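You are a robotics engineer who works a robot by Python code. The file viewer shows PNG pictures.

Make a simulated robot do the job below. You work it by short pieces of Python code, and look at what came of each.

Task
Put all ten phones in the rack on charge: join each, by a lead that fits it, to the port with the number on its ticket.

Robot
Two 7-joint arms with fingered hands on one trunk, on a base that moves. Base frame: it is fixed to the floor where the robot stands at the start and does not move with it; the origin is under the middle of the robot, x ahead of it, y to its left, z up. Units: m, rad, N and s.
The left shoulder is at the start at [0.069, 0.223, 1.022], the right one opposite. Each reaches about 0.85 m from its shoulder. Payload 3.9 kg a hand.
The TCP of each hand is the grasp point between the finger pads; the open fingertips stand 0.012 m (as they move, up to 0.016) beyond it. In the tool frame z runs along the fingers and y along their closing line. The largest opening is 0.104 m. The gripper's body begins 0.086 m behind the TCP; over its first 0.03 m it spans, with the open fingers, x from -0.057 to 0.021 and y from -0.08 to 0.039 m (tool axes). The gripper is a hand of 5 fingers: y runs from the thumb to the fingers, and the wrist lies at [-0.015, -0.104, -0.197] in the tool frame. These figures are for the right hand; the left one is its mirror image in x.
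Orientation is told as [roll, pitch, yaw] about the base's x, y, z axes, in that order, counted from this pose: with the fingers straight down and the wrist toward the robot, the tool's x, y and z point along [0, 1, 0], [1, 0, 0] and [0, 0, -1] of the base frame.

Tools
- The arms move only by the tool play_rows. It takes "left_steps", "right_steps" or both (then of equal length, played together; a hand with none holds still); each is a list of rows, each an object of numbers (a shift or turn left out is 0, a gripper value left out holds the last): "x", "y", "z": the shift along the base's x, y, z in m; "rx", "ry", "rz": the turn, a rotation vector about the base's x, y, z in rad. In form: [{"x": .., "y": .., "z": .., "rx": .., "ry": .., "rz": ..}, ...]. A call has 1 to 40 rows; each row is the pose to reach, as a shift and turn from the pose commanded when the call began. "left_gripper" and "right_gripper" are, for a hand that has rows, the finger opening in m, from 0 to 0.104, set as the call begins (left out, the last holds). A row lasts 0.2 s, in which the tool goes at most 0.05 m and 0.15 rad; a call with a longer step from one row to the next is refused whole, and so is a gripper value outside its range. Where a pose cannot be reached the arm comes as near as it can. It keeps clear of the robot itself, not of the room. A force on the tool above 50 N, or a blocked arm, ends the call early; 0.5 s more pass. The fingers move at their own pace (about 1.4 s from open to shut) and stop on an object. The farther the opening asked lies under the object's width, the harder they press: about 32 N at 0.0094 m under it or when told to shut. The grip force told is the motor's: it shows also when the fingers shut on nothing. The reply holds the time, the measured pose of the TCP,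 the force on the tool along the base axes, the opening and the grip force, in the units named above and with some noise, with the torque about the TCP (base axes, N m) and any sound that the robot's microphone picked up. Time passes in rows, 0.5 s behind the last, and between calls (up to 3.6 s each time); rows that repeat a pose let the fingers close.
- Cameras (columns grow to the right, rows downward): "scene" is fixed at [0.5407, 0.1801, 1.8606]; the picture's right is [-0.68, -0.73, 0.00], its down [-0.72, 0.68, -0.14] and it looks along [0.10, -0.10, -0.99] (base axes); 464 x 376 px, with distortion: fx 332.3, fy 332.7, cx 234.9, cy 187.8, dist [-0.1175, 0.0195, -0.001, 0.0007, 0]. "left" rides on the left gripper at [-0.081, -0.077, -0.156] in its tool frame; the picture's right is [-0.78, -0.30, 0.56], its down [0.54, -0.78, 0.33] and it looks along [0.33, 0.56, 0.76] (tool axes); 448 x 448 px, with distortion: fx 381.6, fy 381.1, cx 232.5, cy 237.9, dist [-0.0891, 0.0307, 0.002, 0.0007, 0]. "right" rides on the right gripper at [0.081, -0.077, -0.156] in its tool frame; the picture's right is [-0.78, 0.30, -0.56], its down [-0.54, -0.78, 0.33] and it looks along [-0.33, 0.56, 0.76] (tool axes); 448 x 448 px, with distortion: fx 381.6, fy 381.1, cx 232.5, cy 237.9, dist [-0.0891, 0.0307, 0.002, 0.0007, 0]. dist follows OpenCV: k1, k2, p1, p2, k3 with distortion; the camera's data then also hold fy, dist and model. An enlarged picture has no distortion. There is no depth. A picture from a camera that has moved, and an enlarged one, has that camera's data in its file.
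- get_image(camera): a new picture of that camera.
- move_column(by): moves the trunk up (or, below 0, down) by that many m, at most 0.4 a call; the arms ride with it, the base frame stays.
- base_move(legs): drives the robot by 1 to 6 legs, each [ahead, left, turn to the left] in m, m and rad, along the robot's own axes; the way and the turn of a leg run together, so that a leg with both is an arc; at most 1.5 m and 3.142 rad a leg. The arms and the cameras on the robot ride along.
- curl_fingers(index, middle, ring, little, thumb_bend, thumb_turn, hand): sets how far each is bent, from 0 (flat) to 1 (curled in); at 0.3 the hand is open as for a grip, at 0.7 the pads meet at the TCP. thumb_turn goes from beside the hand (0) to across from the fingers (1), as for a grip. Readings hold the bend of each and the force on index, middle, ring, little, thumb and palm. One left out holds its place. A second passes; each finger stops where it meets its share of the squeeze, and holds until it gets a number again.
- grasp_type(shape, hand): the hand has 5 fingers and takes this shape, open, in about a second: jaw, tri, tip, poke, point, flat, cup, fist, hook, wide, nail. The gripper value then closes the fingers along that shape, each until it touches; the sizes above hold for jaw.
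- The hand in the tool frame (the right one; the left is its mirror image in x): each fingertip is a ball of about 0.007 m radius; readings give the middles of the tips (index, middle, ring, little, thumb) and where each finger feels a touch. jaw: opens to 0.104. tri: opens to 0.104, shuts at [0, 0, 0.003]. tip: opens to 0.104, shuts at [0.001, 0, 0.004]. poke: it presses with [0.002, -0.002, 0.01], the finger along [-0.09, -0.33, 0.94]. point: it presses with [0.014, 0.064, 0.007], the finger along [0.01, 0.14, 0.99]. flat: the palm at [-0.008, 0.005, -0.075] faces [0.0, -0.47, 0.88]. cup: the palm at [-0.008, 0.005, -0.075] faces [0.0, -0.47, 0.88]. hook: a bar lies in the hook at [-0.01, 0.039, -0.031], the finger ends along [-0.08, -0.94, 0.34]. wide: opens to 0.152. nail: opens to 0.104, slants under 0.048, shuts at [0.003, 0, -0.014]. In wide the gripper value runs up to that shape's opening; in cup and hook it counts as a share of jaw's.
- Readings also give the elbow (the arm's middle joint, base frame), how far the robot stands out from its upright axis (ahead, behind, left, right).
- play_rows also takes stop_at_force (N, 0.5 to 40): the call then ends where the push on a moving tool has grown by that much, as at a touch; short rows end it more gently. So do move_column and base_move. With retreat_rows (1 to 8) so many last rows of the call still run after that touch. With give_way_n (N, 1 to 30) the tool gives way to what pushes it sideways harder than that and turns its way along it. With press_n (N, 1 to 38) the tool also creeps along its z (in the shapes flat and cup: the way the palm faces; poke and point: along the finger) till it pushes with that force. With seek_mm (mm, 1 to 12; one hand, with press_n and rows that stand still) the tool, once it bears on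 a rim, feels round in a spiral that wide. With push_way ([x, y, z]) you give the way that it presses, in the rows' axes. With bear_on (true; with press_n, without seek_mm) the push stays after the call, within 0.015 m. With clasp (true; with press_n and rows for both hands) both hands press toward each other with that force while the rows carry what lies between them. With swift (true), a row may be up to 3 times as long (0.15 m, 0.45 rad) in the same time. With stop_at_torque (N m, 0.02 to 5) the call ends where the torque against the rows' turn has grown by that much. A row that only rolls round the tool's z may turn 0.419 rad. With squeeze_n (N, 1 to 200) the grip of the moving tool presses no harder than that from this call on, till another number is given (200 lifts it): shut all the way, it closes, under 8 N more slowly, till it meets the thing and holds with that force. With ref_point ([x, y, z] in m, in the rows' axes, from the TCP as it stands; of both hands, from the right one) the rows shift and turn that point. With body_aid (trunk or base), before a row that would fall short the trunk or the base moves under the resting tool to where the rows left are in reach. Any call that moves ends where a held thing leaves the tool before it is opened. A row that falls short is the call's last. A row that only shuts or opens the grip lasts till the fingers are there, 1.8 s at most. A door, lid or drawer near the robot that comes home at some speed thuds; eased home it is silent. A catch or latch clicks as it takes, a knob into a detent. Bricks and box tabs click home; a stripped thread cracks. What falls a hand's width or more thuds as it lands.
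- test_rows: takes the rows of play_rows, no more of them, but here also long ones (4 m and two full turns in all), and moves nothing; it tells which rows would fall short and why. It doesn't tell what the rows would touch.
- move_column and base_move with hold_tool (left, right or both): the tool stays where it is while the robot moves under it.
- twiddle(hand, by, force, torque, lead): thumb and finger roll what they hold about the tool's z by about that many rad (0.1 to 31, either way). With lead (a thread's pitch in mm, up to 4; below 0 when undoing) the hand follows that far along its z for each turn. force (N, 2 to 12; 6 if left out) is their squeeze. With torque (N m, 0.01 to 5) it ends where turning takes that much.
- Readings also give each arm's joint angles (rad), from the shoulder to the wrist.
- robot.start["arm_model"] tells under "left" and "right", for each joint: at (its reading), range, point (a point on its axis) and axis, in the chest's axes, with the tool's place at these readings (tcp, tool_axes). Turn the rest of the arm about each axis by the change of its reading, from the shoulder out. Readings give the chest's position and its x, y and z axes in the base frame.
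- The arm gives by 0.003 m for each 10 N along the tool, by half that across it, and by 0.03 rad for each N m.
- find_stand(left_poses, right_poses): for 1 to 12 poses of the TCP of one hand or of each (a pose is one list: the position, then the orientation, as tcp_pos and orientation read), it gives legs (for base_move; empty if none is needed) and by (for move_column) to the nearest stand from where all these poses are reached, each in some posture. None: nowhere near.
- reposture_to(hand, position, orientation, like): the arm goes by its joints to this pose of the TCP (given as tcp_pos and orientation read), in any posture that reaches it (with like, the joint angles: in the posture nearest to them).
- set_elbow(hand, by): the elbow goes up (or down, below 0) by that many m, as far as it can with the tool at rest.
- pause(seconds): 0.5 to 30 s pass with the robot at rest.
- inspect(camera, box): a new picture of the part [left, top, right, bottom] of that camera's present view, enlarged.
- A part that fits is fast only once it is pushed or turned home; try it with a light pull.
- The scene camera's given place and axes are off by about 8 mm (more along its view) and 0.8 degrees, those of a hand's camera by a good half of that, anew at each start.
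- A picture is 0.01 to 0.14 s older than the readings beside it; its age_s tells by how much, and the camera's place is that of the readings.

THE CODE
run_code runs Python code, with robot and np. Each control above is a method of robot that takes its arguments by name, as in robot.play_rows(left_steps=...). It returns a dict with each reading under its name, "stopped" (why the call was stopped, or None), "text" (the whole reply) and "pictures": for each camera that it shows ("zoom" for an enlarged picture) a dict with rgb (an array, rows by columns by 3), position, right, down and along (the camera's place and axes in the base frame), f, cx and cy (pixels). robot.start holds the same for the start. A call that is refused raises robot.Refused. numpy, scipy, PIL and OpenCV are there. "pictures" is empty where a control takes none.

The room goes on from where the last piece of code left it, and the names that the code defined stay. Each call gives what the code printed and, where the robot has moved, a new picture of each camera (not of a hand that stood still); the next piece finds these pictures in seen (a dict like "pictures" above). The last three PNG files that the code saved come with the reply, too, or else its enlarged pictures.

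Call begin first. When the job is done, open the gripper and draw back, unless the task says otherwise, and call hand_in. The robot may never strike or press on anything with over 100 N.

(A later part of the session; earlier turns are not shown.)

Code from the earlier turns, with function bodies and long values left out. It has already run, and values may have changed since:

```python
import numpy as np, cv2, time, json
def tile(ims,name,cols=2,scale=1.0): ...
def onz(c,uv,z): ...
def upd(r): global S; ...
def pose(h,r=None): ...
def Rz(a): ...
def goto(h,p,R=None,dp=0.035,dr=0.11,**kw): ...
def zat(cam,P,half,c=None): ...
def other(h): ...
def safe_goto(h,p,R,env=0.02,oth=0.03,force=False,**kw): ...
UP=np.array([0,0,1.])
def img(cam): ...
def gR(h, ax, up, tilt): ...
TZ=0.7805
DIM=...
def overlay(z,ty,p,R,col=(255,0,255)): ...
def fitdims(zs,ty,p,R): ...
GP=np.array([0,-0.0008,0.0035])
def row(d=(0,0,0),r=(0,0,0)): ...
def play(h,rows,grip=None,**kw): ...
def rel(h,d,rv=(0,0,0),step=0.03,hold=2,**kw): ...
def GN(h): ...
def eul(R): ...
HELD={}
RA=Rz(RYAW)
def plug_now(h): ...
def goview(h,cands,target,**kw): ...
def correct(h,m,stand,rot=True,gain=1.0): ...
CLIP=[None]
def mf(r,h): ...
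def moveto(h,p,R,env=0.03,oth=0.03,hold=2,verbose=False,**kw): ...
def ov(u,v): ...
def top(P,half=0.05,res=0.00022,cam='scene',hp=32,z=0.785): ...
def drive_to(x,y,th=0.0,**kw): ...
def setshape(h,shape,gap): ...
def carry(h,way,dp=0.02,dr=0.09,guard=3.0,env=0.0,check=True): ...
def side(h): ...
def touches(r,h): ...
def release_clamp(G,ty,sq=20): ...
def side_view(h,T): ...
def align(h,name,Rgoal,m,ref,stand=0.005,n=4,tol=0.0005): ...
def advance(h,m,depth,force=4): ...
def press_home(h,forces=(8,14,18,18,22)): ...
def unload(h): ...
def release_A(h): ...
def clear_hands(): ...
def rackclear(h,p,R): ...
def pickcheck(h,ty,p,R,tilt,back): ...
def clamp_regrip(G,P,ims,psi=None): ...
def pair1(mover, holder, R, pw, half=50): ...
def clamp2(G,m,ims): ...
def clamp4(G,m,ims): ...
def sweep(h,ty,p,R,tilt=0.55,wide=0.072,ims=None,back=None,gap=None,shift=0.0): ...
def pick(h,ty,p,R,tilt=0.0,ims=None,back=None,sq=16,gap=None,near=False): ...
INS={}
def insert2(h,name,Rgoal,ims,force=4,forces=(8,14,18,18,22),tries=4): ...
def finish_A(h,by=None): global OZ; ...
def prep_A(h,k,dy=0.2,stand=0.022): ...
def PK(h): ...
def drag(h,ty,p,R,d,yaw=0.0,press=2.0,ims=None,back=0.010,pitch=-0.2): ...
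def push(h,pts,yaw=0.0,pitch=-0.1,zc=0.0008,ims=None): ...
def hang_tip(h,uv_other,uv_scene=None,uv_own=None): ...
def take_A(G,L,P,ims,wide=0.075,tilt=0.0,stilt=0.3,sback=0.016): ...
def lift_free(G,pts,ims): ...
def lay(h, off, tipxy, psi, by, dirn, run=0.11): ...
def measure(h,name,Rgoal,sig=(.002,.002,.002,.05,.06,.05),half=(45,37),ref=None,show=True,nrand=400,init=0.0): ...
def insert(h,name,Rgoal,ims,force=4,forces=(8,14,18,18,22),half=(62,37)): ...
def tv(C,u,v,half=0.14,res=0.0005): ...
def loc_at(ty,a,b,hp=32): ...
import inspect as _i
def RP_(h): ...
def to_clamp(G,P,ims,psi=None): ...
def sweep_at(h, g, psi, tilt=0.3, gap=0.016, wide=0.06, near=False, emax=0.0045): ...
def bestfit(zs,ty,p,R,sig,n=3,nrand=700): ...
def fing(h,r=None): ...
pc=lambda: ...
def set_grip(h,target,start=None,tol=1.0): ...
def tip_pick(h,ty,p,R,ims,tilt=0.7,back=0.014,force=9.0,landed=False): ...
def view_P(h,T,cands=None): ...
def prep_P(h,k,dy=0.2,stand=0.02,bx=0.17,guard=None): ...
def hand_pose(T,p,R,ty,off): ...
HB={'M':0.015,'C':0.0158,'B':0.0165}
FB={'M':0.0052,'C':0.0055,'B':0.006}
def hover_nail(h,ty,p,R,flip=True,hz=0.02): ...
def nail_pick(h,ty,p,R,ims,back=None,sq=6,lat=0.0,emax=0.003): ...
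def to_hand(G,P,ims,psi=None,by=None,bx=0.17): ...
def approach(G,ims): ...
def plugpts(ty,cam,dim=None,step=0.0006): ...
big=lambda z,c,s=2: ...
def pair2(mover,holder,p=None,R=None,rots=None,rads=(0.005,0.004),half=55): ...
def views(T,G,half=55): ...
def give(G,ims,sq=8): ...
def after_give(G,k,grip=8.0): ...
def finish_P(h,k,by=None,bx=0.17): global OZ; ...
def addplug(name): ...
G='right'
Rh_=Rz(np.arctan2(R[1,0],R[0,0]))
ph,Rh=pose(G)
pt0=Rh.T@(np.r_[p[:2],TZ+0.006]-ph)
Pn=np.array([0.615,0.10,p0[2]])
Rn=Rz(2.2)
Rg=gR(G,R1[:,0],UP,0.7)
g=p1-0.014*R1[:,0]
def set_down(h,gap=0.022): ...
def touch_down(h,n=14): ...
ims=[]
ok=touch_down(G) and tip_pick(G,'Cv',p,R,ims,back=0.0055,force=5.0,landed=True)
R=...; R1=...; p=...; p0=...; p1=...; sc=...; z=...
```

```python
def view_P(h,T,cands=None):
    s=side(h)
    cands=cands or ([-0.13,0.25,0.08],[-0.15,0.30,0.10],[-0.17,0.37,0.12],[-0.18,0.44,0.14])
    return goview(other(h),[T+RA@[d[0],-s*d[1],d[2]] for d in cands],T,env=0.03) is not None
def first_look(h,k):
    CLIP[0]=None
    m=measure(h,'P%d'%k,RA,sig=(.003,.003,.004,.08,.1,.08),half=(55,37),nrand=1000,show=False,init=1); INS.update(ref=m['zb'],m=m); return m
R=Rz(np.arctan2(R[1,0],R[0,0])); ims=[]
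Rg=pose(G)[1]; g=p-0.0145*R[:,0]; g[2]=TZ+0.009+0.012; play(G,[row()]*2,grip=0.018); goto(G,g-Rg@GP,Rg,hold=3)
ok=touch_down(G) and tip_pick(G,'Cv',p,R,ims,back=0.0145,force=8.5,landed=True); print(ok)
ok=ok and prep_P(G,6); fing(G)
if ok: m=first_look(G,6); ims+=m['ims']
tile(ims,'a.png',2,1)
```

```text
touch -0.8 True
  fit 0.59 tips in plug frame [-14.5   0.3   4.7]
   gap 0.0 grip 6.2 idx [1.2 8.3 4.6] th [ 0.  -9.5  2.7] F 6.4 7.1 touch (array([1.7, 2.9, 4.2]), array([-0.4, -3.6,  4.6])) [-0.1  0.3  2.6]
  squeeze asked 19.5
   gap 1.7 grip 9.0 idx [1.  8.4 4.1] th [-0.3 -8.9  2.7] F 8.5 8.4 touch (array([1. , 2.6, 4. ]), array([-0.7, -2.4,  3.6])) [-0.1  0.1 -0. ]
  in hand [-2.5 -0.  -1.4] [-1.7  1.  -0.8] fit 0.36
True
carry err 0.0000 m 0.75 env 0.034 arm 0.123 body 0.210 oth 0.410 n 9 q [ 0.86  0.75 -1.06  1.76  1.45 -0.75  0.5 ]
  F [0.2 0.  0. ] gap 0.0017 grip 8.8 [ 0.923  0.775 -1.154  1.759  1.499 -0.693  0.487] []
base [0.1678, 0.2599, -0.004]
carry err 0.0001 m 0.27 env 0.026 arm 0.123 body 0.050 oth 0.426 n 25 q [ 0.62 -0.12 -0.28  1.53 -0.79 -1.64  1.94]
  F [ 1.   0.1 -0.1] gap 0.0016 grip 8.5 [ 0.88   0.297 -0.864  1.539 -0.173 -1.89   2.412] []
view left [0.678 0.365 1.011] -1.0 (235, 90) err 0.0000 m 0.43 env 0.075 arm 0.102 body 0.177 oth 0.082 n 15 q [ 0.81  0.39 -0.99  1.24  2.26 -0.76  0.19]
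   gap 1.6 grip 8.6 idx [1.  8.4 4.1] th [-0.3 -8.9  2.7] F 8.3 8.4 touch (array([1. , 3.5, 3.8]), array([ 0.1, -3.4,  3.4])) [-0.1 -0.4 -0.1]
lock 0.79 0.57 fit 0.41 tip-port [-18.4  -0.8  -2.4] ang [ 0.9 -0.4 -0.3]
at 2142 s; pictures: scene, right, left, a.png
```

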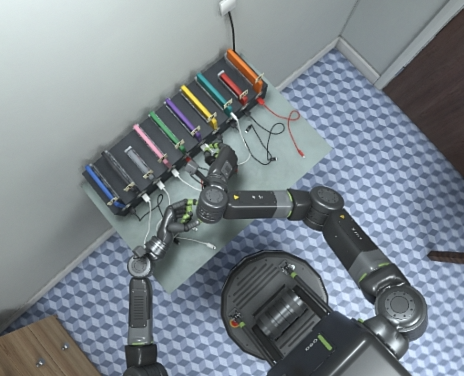

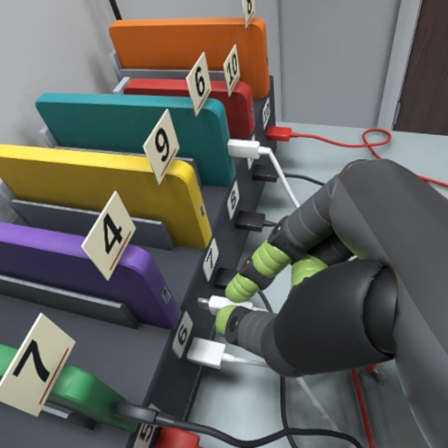

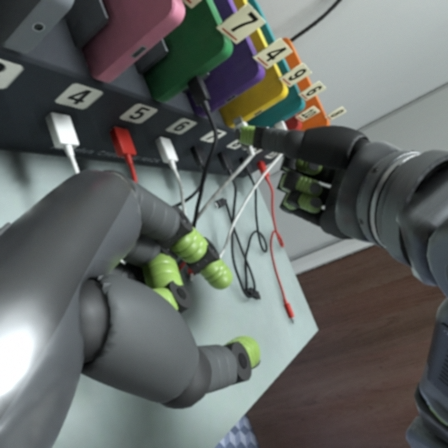

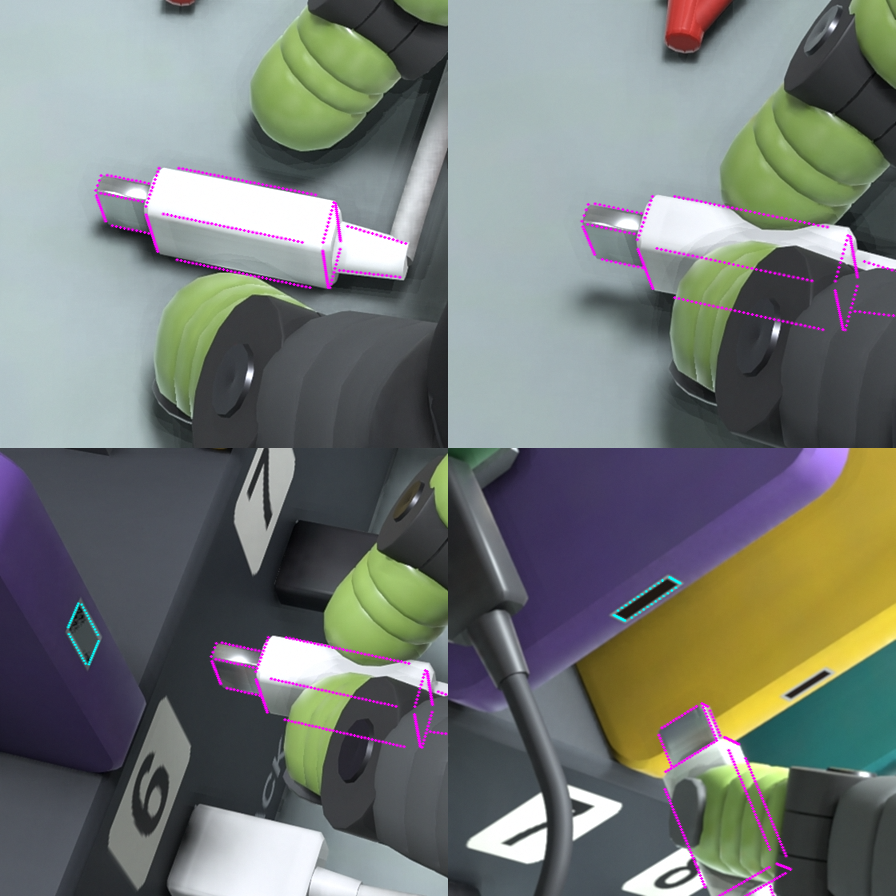

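```python
correct(G,m,0.005); ims=[]
ok=insert2(G,'P6',RA,ims,force=3,forces=(4,7,10,12,13),tries=4); print(ok); fing(G); tile(ims,'c.png',2,0.8)
if ok: finish_P(G,6,0.1); addplug('P6')
```

```text
lock 0.80 0.98 fit 0.42 tip-port [-5.6  0.1  0.4] ang [-1.4 -0.2  0.2]
  advance stopped in row 11 (r [-1.6 -1.1 -0.5] []
lock 0.26 0.97 fit 0.32 tip-port [ 2.1 -2.2 -1.9] ang [-1.3  3.2  0.2]
  press 4 [-24.2 -60.6 919.8] [-2.9 -1.   0.4] 0.0009 []
  press 7 [-24.  -59.8 920.5] [-6.2 -1.2  1.8] 0.001 []
  press 10 [-23.2 -60.3 921.6] [-8.5 -1.1  2.5] 0.0013 []
  press 12 [-19.1 -59.8 920.3] [-10.6  -1.2   3.8] 0.0013 ['heard: snap']
lock 0.15 0.98 fit 0.26 tip-port [ 6.5 -0.8 -0.1] ang [-2.9  3.7  2.3]
True
   gap 1.3 grip 19.6 idx [1.1 7.4 5. ] th [ 0.7 -7.5  2.9] F 19.8 19.5 touch (array([0.7, 2.9, 3.6]), array([ 0.4, -3.1,  3.4])) [-10.6  -1.2   3.8]
  released at [-1.2 -0.2  0.7] []
parked True [ 1.33  1.78 -1.23  2.09  1.67 -0.95 -0.03] [-0.06  1.1   0.57  2.08  1.37 -1.53 -0.06]
base [0.1726, 0.1025, -0.003]
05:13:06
at 2176 s; pictures: scene, right, left, c.png, a.png, b.png
```

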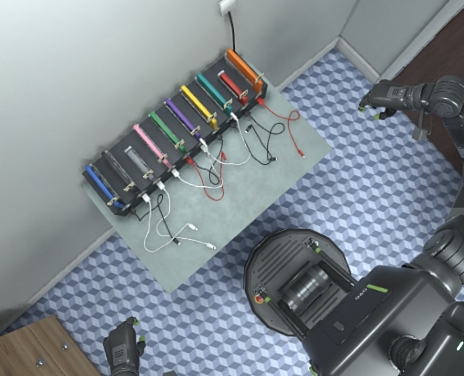

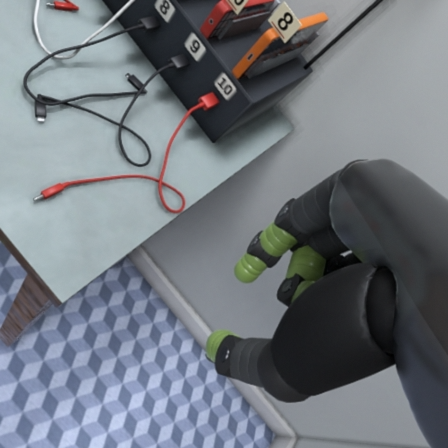

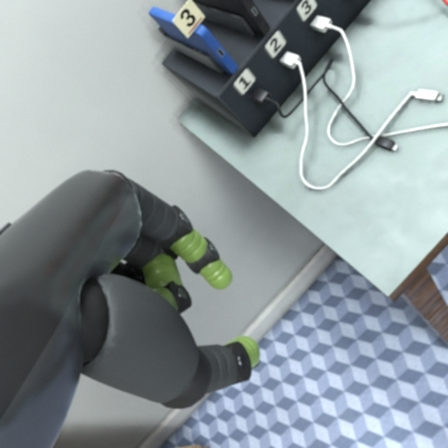

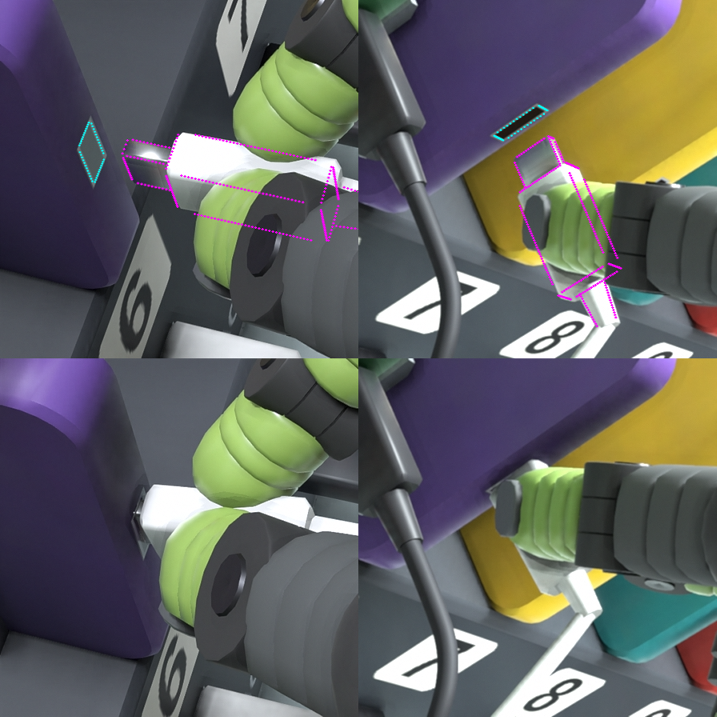

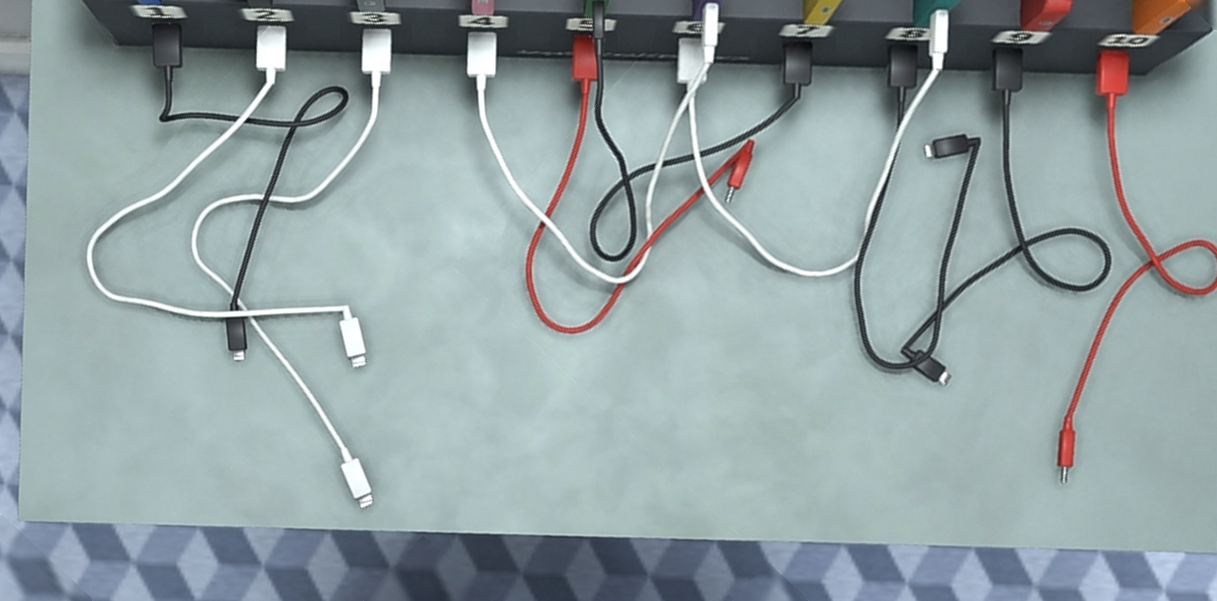

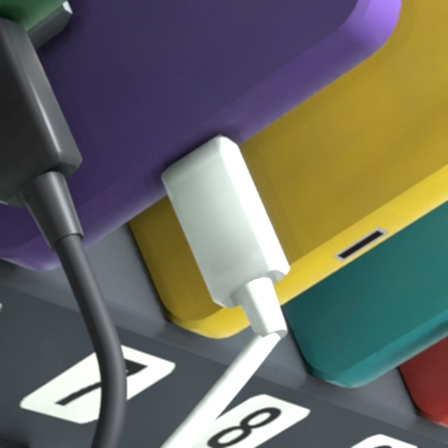

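```python
C=np.array([0.72,0.08,0.79])
r=goview('left',[[0.55,0.20,0.95],[0.55,0.22,0.98]],C)
tile([zat('left',C,110),zat('scene',C,32),zat('left',ov(640,260),45),zat('left',ov(735,175),45)],'a.png',2,1.3)
```

```text
view left [0.55 0.2  0.95] 1.1 (315, 170) err 0.0000 m 0.35 env 0.063 arm 0.194 body 0.194 oth 0.460 n 12 q [ 1.11  0.7  -1.38  1.74  0.77 -0.69  0.08]
at 2180 s; pictures: scene, left, a.png
```

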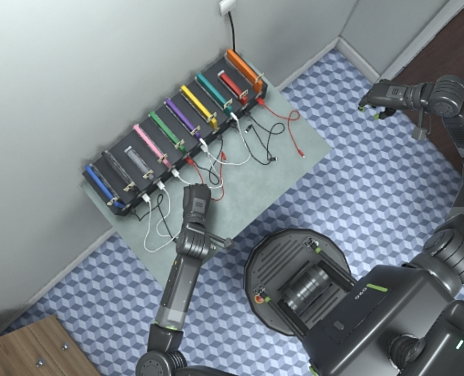

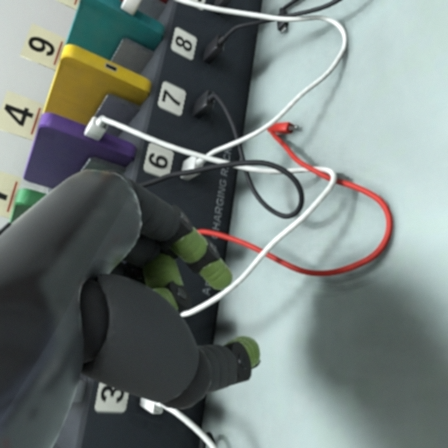

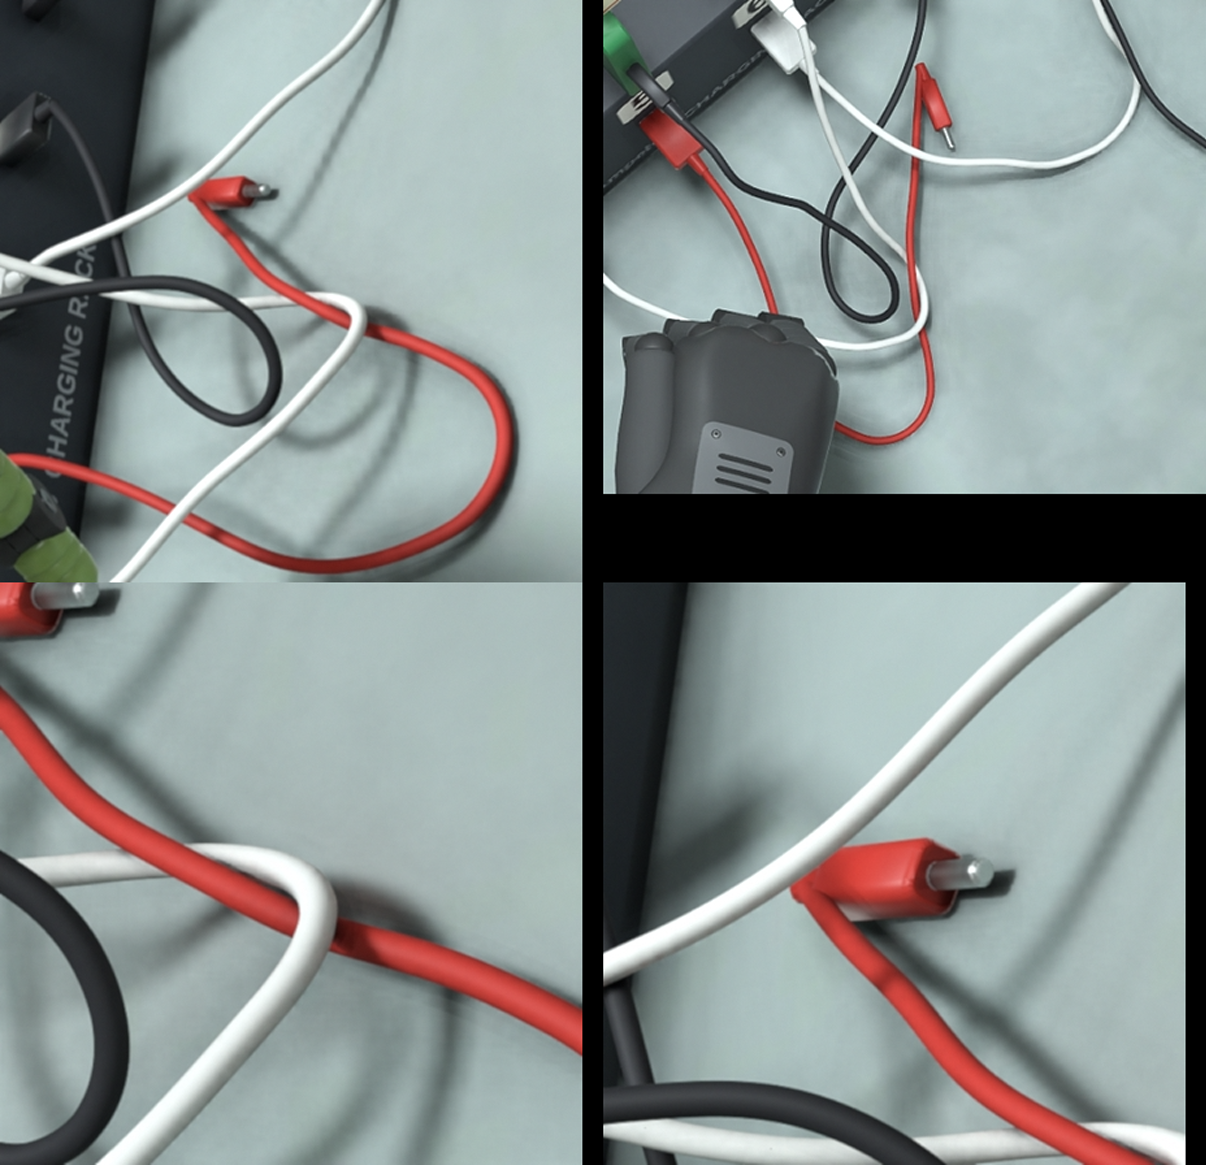

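```python
cl=img('left'); print(onz(cl,(370,232),0.783),onz(cl,(388,235),0.783),onz(cl,(325,272),0.785),onz(cl,(335,180),0.785),ov(572,305))
ims=[]; st=ov(571,308)
ok=push('left',[st[:2],[0.60,0.135],[0.562,0.175]],yaw=-0.2,ims=ims); print(ok,S['stopped'])
rel('left',[-0.03,0.1,0.06]); ims.append(top([0.68,0.1,0.785],0.15,0.00067,hp=55)); tile(ims,'a.png',2,1.2)
```

```text
[0.6729 0.1319 0.783 ] [0.6616 0.1357 0.783 ] [0.7026 0.1514 0.785 ] [0.6978 0.0936 0.785 ] [0.677  0.1268 0.7845]
  touch at -2.2 mm True
stopped: stopped in row 9 (left hand): the force on the tool changed by as much as was asked; the commanded pose now lies on the row's line, as far along as the tool got
True None
at 2194 s; pictures: scene, left, a.png
```

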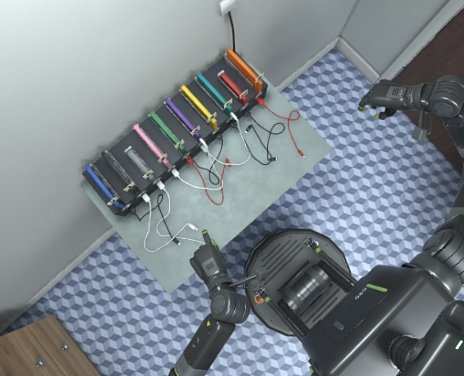

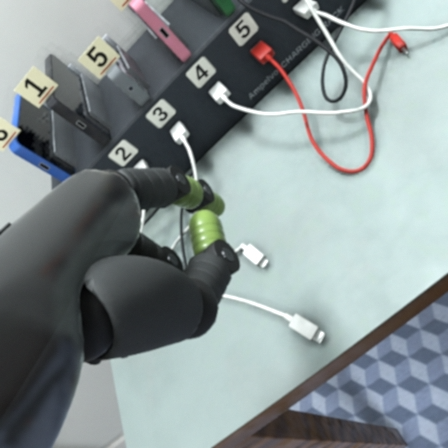

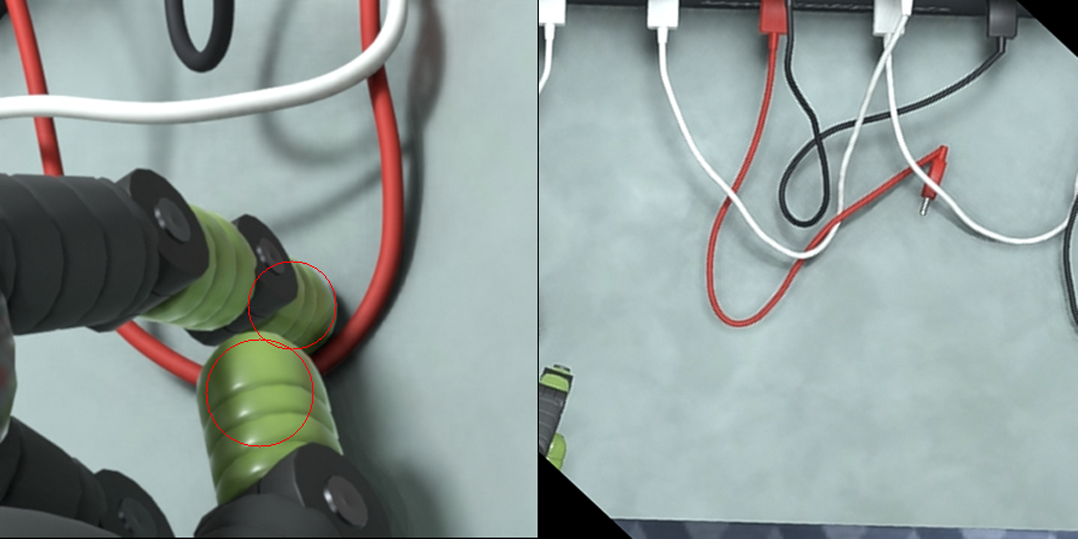

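```python
def nail_at(h,g,psi,gap=0.016,ims=None):
    Rg=gR(h,Rz(psi)[:,0],UP,0); g=np.r_[g[:2],TZ+0.0095]; Gn=GN(h)
    c=rackclear(h,g-Rg@Gn,Rg)[0]
    if c<0.008: print('too near the rack',c); return False
    setshape(h,'nail',gap)
    if moveto(h,g-Rg@Gn+[0,0,0.06],Rg,env=0.02) is None: return False
    goto(h,g-Rg@Gn+[0,0,0.014],Rg,hold=3)
    r=upd(robot.play_rows(**{h+'_steps':[row([0,0,-0.002*k]) for k in range(1,13)]},stop_at_force=2.0))
    ph,Rh=pose(h); e=(ph+Rh@Gn-g)[2]; print('  touch %.1f'%(e*1e3),bool(r['stopped']))
    if ims is not None: ims.append(zat(h,g-[0,0,0.007],70))
    return bool(r['stopped']) and e<0.002
ims=[]; h='left'; drive_to(0.15,0.02)
ok=nail_at(h,[0.6615,0.1205],np.radians(-39),ims=ims); print(ok)
if ok:
    r=play(h,[row()]*6,grip=0.0,squeeze_n=5,press_n=3,push_way=[0,0,-1]); fing(h); ims.append(zat(h,[0.6615,0.1205,0.783],70))
    r=rel(h,[0,0,0.01],step=0.004,hold=1); fing(h); ims.append(zat(h,[0.6615,0.1205,0.793],70))
tile(ims,'a.png',3,1)
```

```text
base [0.1457, 0.0184, -0.003]
  touch -1.4 True
True
   gap 0.2 grip 4.8 idx [ -3.8   4.7 -13.1] th [ -3.4  -9.  -14.6] F 2.6 0.0 touch None [-0.1 -0.1  2.9]
   gap 0.2 grip 4.1 idx [ -3.8   4.7 -13.1] th [ -1.9  -9.2 -14.1] F 0.0 0.1 touch None [-0.2 -0.1  1.3]
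at 2209 s; pictures: scene, right, left, a.png
```

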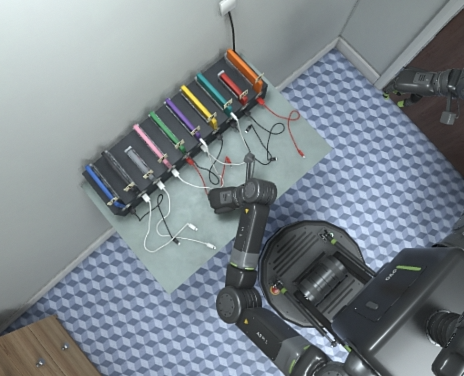

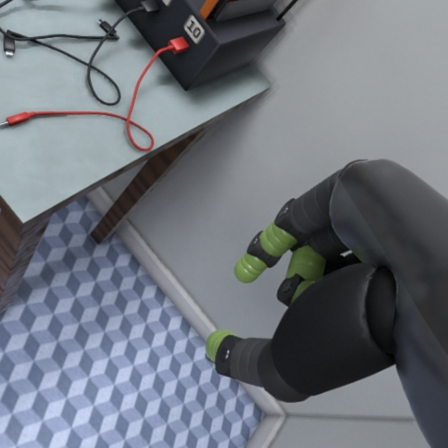

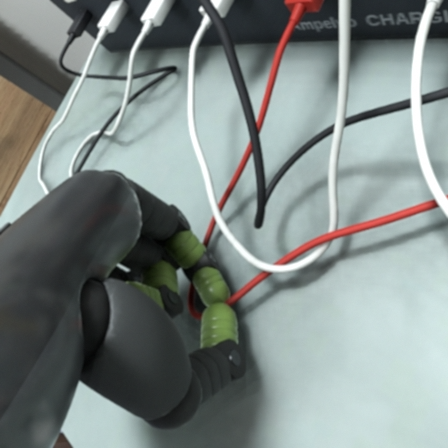

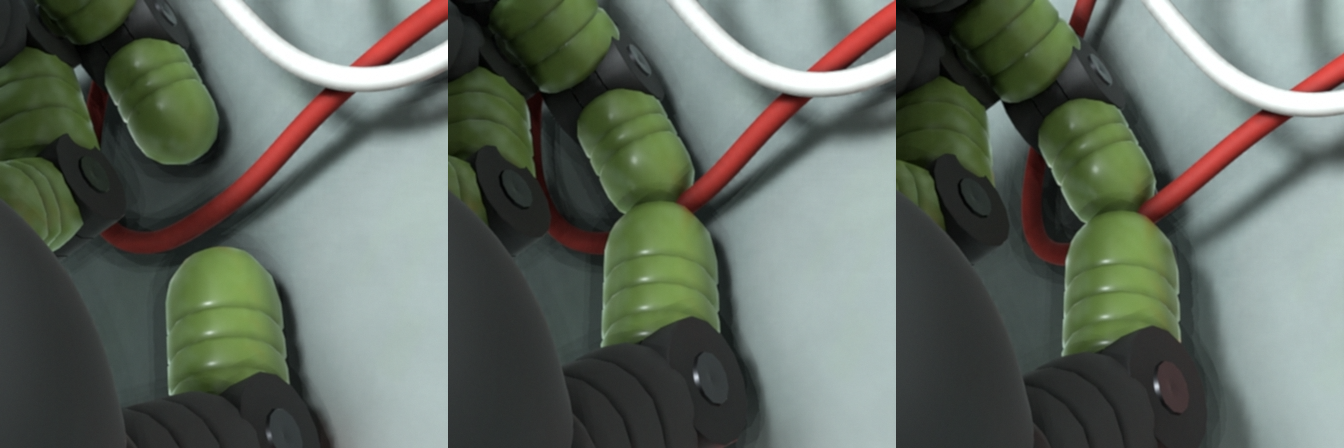

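```python
r=rel(h,[0,0,0.01],step=0.004,hold=1); fing(h); print(pose(h)[0]+pose(h)[1]@GN(h)); tile([zat(h,[0.6615,0.1205,0.80],70)],'a.png',1,1)
```

```text
gap 0.2 grip 5.1 idx [ -3.8   4.7 -13.1] th [ -1.9  -9.2 -14.1] F 0.0 0.0 touch None [-0.   0.4 -0.3]
[0.6623 0.1225 0.8077]
at 2211 s; pictures: scene, left, a.png
```

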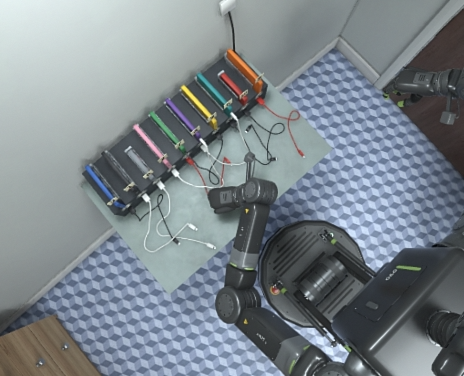

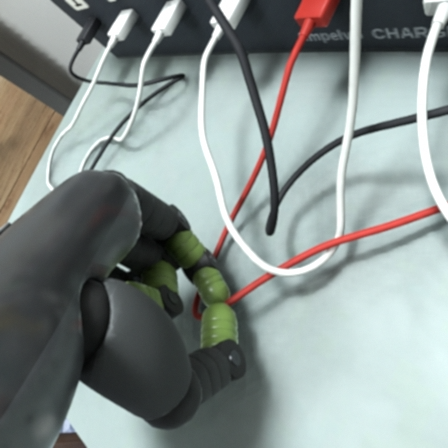

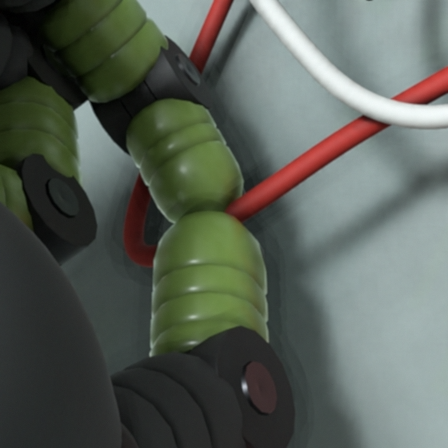

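```python
r=rel(h,[-0.05,0.045,0.0],step=0.005,hold=1,stop_at_force=2); fing(h); a=img(h)
if not r['stopped']: r=rel(h,[-0.035,0.03,0.0],step=0.005,hold=1,stop_at_force=2); fing(h)
print(pose(h)[0]+pose(h)[1]@GN(h)); tile([a,img(h)],'a.png',2,1.2)
```

```text
stopped: stopped in row 12 (left hand): the force on the tool changed by as much as was asked; the commanded pose now lies on the row's line, as far along as the tool got
   gap 0.2 grip 4.6 idx [ -3.8   4.7 -13.1] th [ -1.9  -9.2 -14.1] F 0.1 0.0 touch None [-0.4 -0.4  0.1]
[0.6269 0.1519 0.809 ]
at 2214 s; pictures: scene, left, a.png
```

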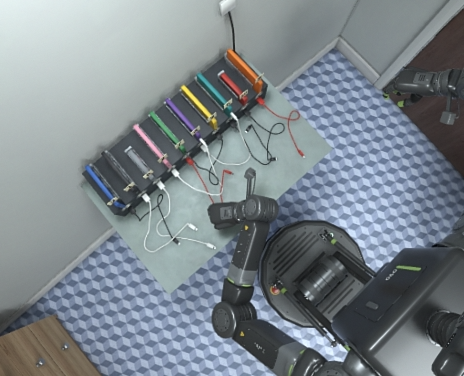

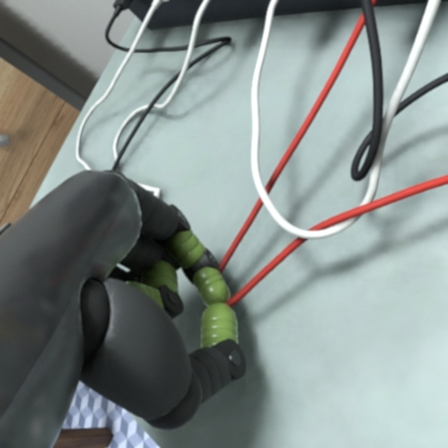

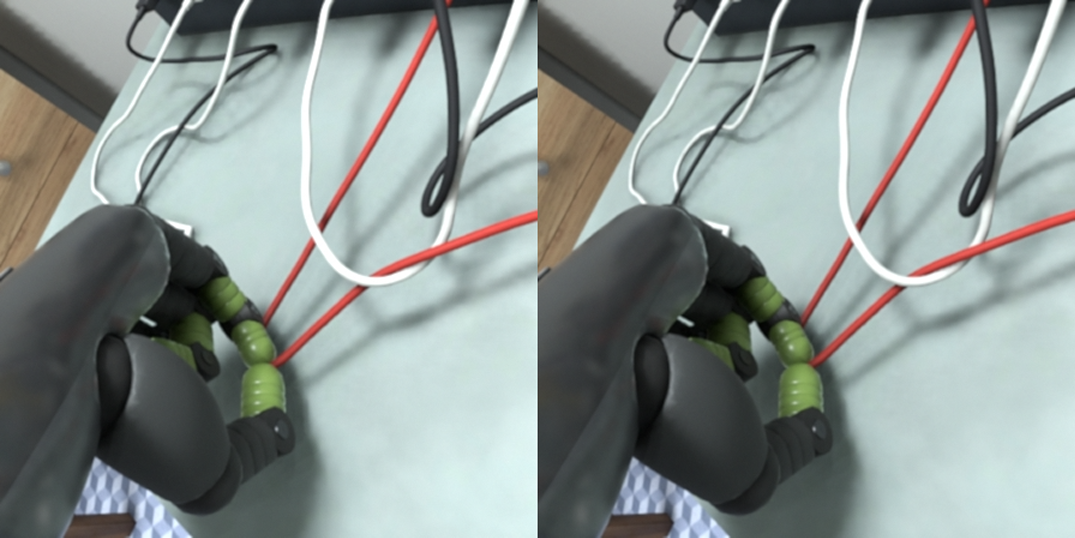

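```python
rel(h,[0.006,0,-0.014],step=0.004,hold=1); play(h,[row()]*4,grip=0.02); rel(h,[0,0,0.04]); rel(h,[-0.03,0.12,0.05])
tile([top([0.68,0.08,0.785],0.13,0.00045,hp=50)],'a.png',1,1.3)
```

```text
at 2223 s; pictures: scene, left, a.png
```

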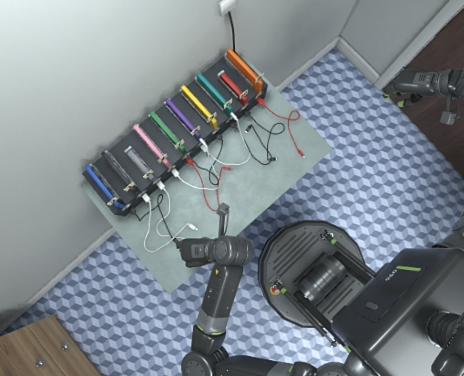

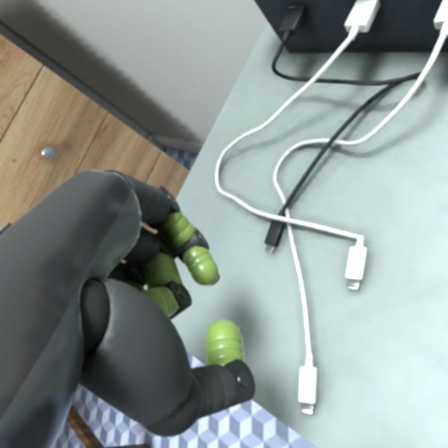

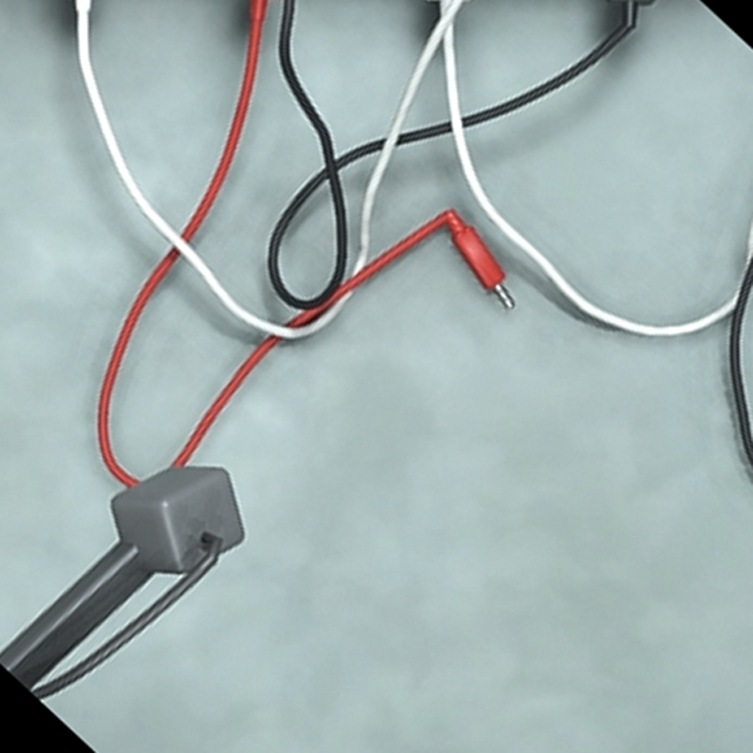

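```python
def cord_grab(h,g,psi,ims,gap=0.016,lift=0.018):
    if not nail_at(h,g,psi,gap=gap,ims=ims): return False
    r=play(h,[row()]*6,grip=0.0,squeeze_n=5,press_n=3,push_way=[0,0,-1])
    r=rel(h,[0,0,lift],step=0.004,hold=1); ims.append(zat(h,np.r_[g[:2],TZ+lift],70)); return True
def cord_to(h,pts,f=2.0):
    for q in pts:
        d=np.array(q,float)-(pose(h)[0]+pose(h)[1]@GN(h))[:len(q)]; d=np.r_[d,0][:3]
        r=rel(h,d,step=0.005,hold=0,stop_at_force=f)
        if r['stopped']: break
    print('  at',pose(h)[0]+pose(h)[1]@GN(h),mf(r,h).round(1)); return not r['stopped']
def cord_drop(h):
    z=(pose(h)[0]+pose(h)[1]@GN(h))[2]; rel(h,[0,0,TZ+0.0135-z],step=0.004,hold=1); play(h,[row()]*4,grip=0.02); rel(h,[0,0,0.045])
ims=[]
if cord_grab(h,[0.665,0.1356],np.radians(-36),ims):
    cord_to(h,[[0.625,0.165],[0.61,0.20],[0.625,0.235]]); ims.append(img(h)['rgb'])
tile(ims,'a.png',3,1)
```

```text
touch -2.1 True
stopped: stopped in row 5 (left hand): the force on the tool changed by as much as was asked; the commanded pose now lies on the row's line, as far along as the tool got
  at [0.6192 0.179  0.8044] [ 1.3 -0.4  0.1]
at 2237 s; pictures: scene, left, a.png
```

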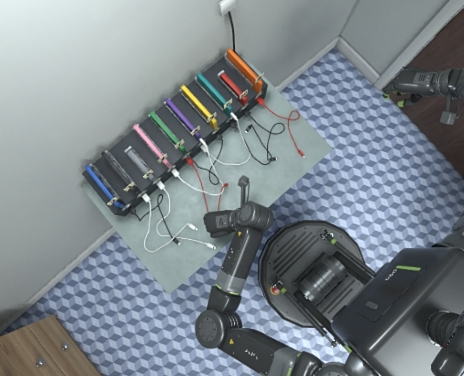

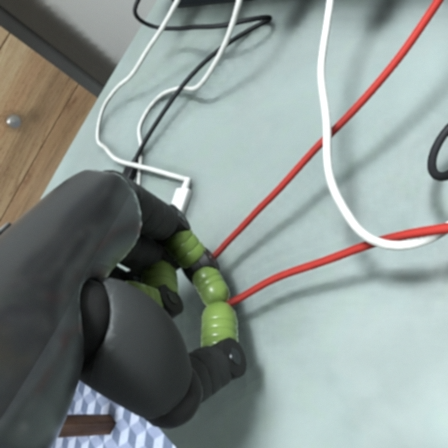

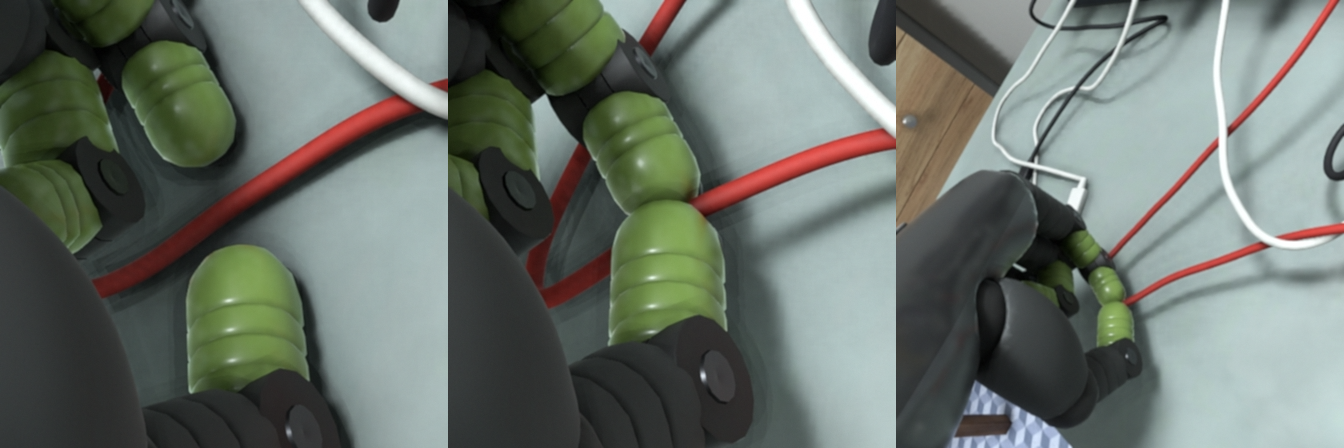

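```python
rel(h,[0.008,-0.002,0]); cord_drop(h); rel(h,[-0.05,0.16,0.06])
tile([top([0.68,0.08,0.785],0.13,0.00045,hp=50)],'a.png',1,1.3)
```

```text
at 2247 s; pictures: scene, left, a.png
```

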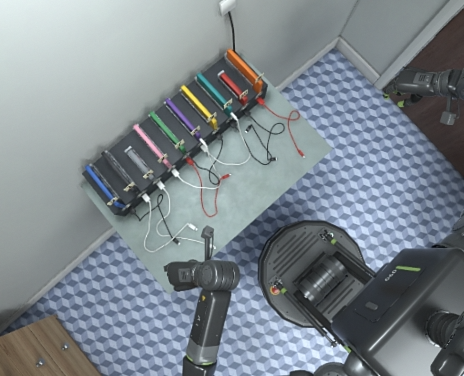

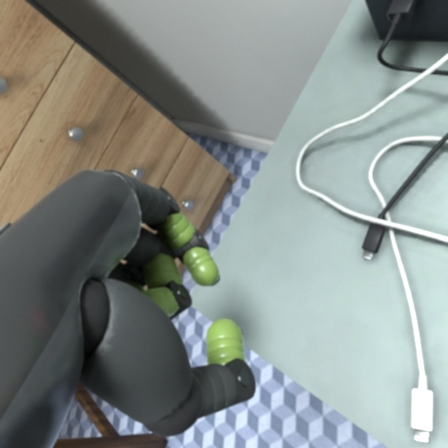

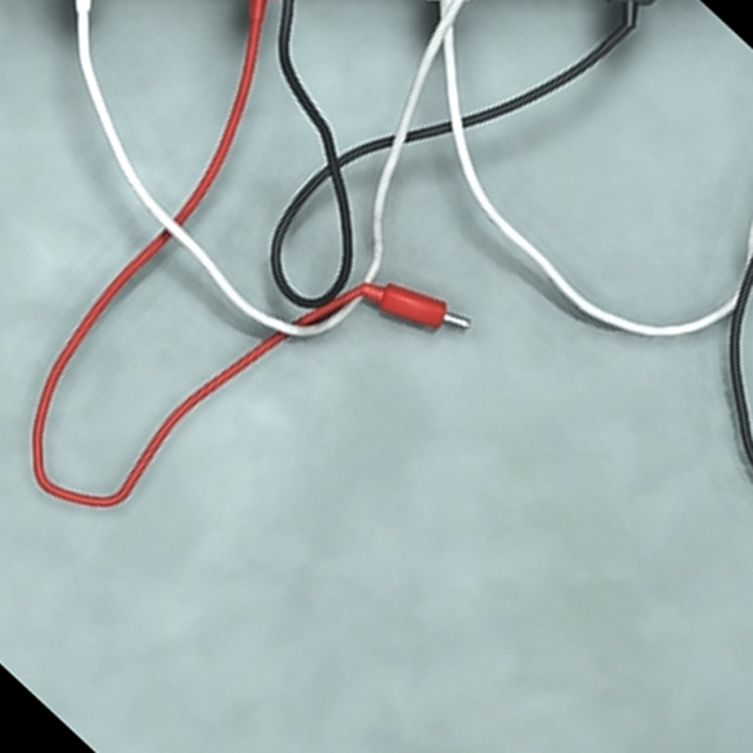

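```python
ims=[]
if cord_grab(h,[0.6765,0.137],np.radians(-55),ims):
    cord_to(h,[[0.645,0.16],[0.60,0.175],[0.575,0.175]]); ims.append(img(h)['rgb'])
    cord_drop(h); rel(h,[-0.03,0.16,0.06]); ims.append(top([0.66,0.13,0.785],0.13,0.00058,hp=50))
tile(ims,'a.png',2,1.2)
```

```text
touch -1.4 True
  at [0.5747 0.1755 0.8044] [ 1.5 -0.5  0.3]
at 2270 s; pictures: scene, left, a.png
```

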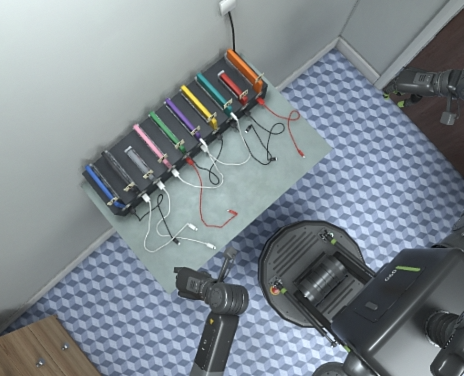

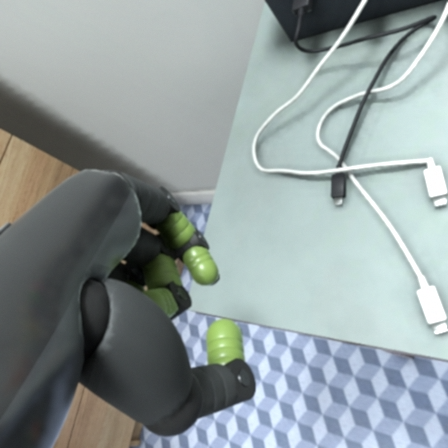

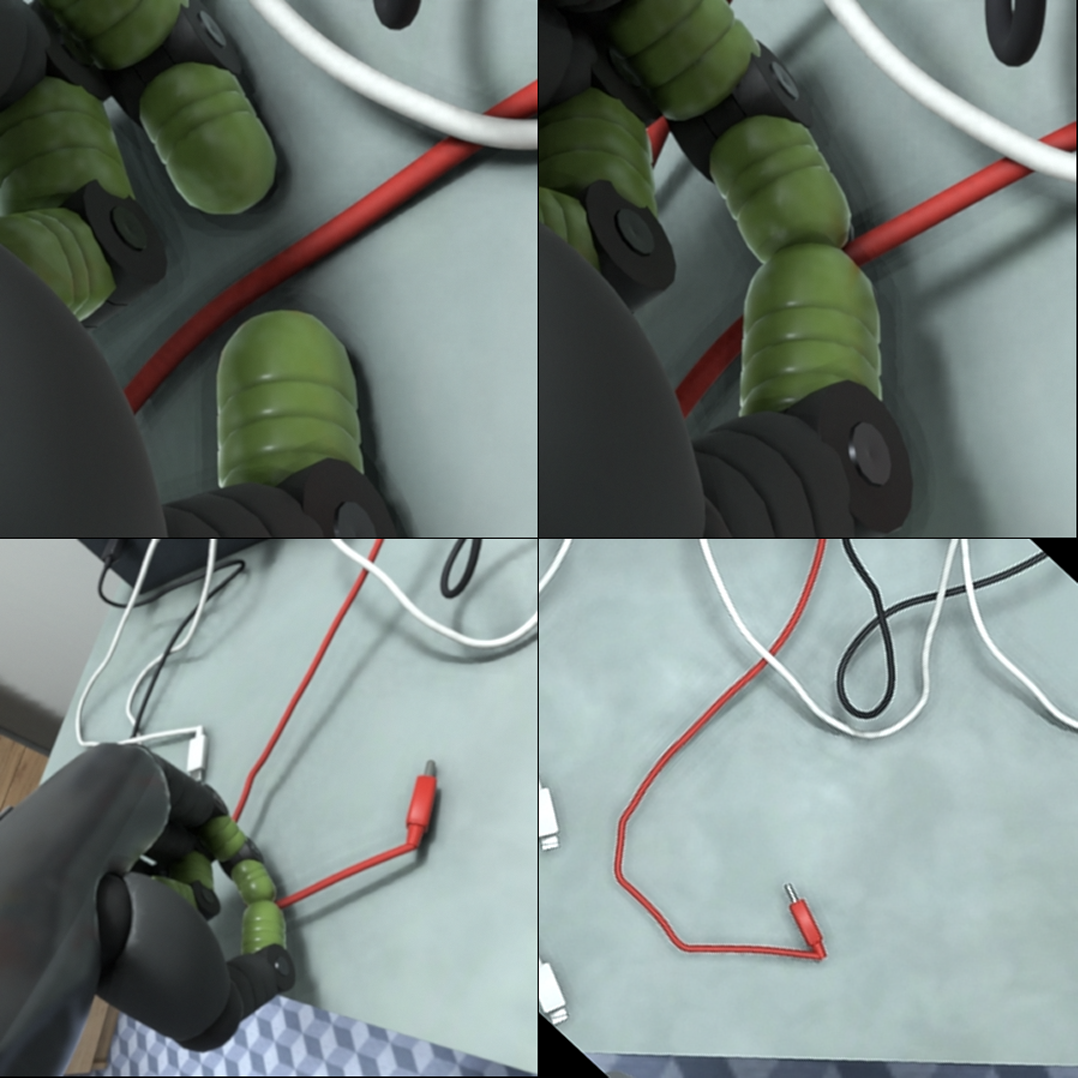

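```python
src=_i.getsource(plugpts).replace("ty!='B'","ty[0] not in 'BQ'").replace("ty=='B'","ty[0] in 'BQ'"); exec(src)
DIM['Q']=[0.0215,0.0085,0.0085,0.009,0.0035,0.0035]; DIM['Qv']=DIM['Q']; FB['Q']=0.006; HB['Q']=0.016
k_=0.00058/1.2; w=lambda u,v: np.array([0.79-(v-538)*k_,0.26-(u-538)*k_,0.785])
p,R=loc_at('Q',w(805,922),w(788,884)); G='left'; T='right'
drive_to(0.15,0.2)
H_=hover_nail(G,'Q',p,R)
z=H_[3]; d,x=fitdims([z],'Q',H_[0],H_[1]); print(d*1e3,x.round(2))
tile([z['rgb'],H_[2]],'a.png',2,1.2)
```

```text
Q [0.6145 0.1368 0.7847] psi 29 fit 0.65
base [0.1538, 0.1979, -0.006]
  fit 0.49 [0.6136 0.1373 0.7847] psi 27 tips [-3.4  1.5 24.5] [ 1.05  0.35 -1.36  1.59  0.95 -0.94  0.15]
[21.8963  8.1912  7.5329  8.3124  3.3725  3.5   ] [ 0.4  -0.31 -0.97 -0.69 -0.13 -0.   -0.13 -0.26 -0.58  0.    0.17  0.16]
at 2278 s; pictures: scene, right, left, a.png
```

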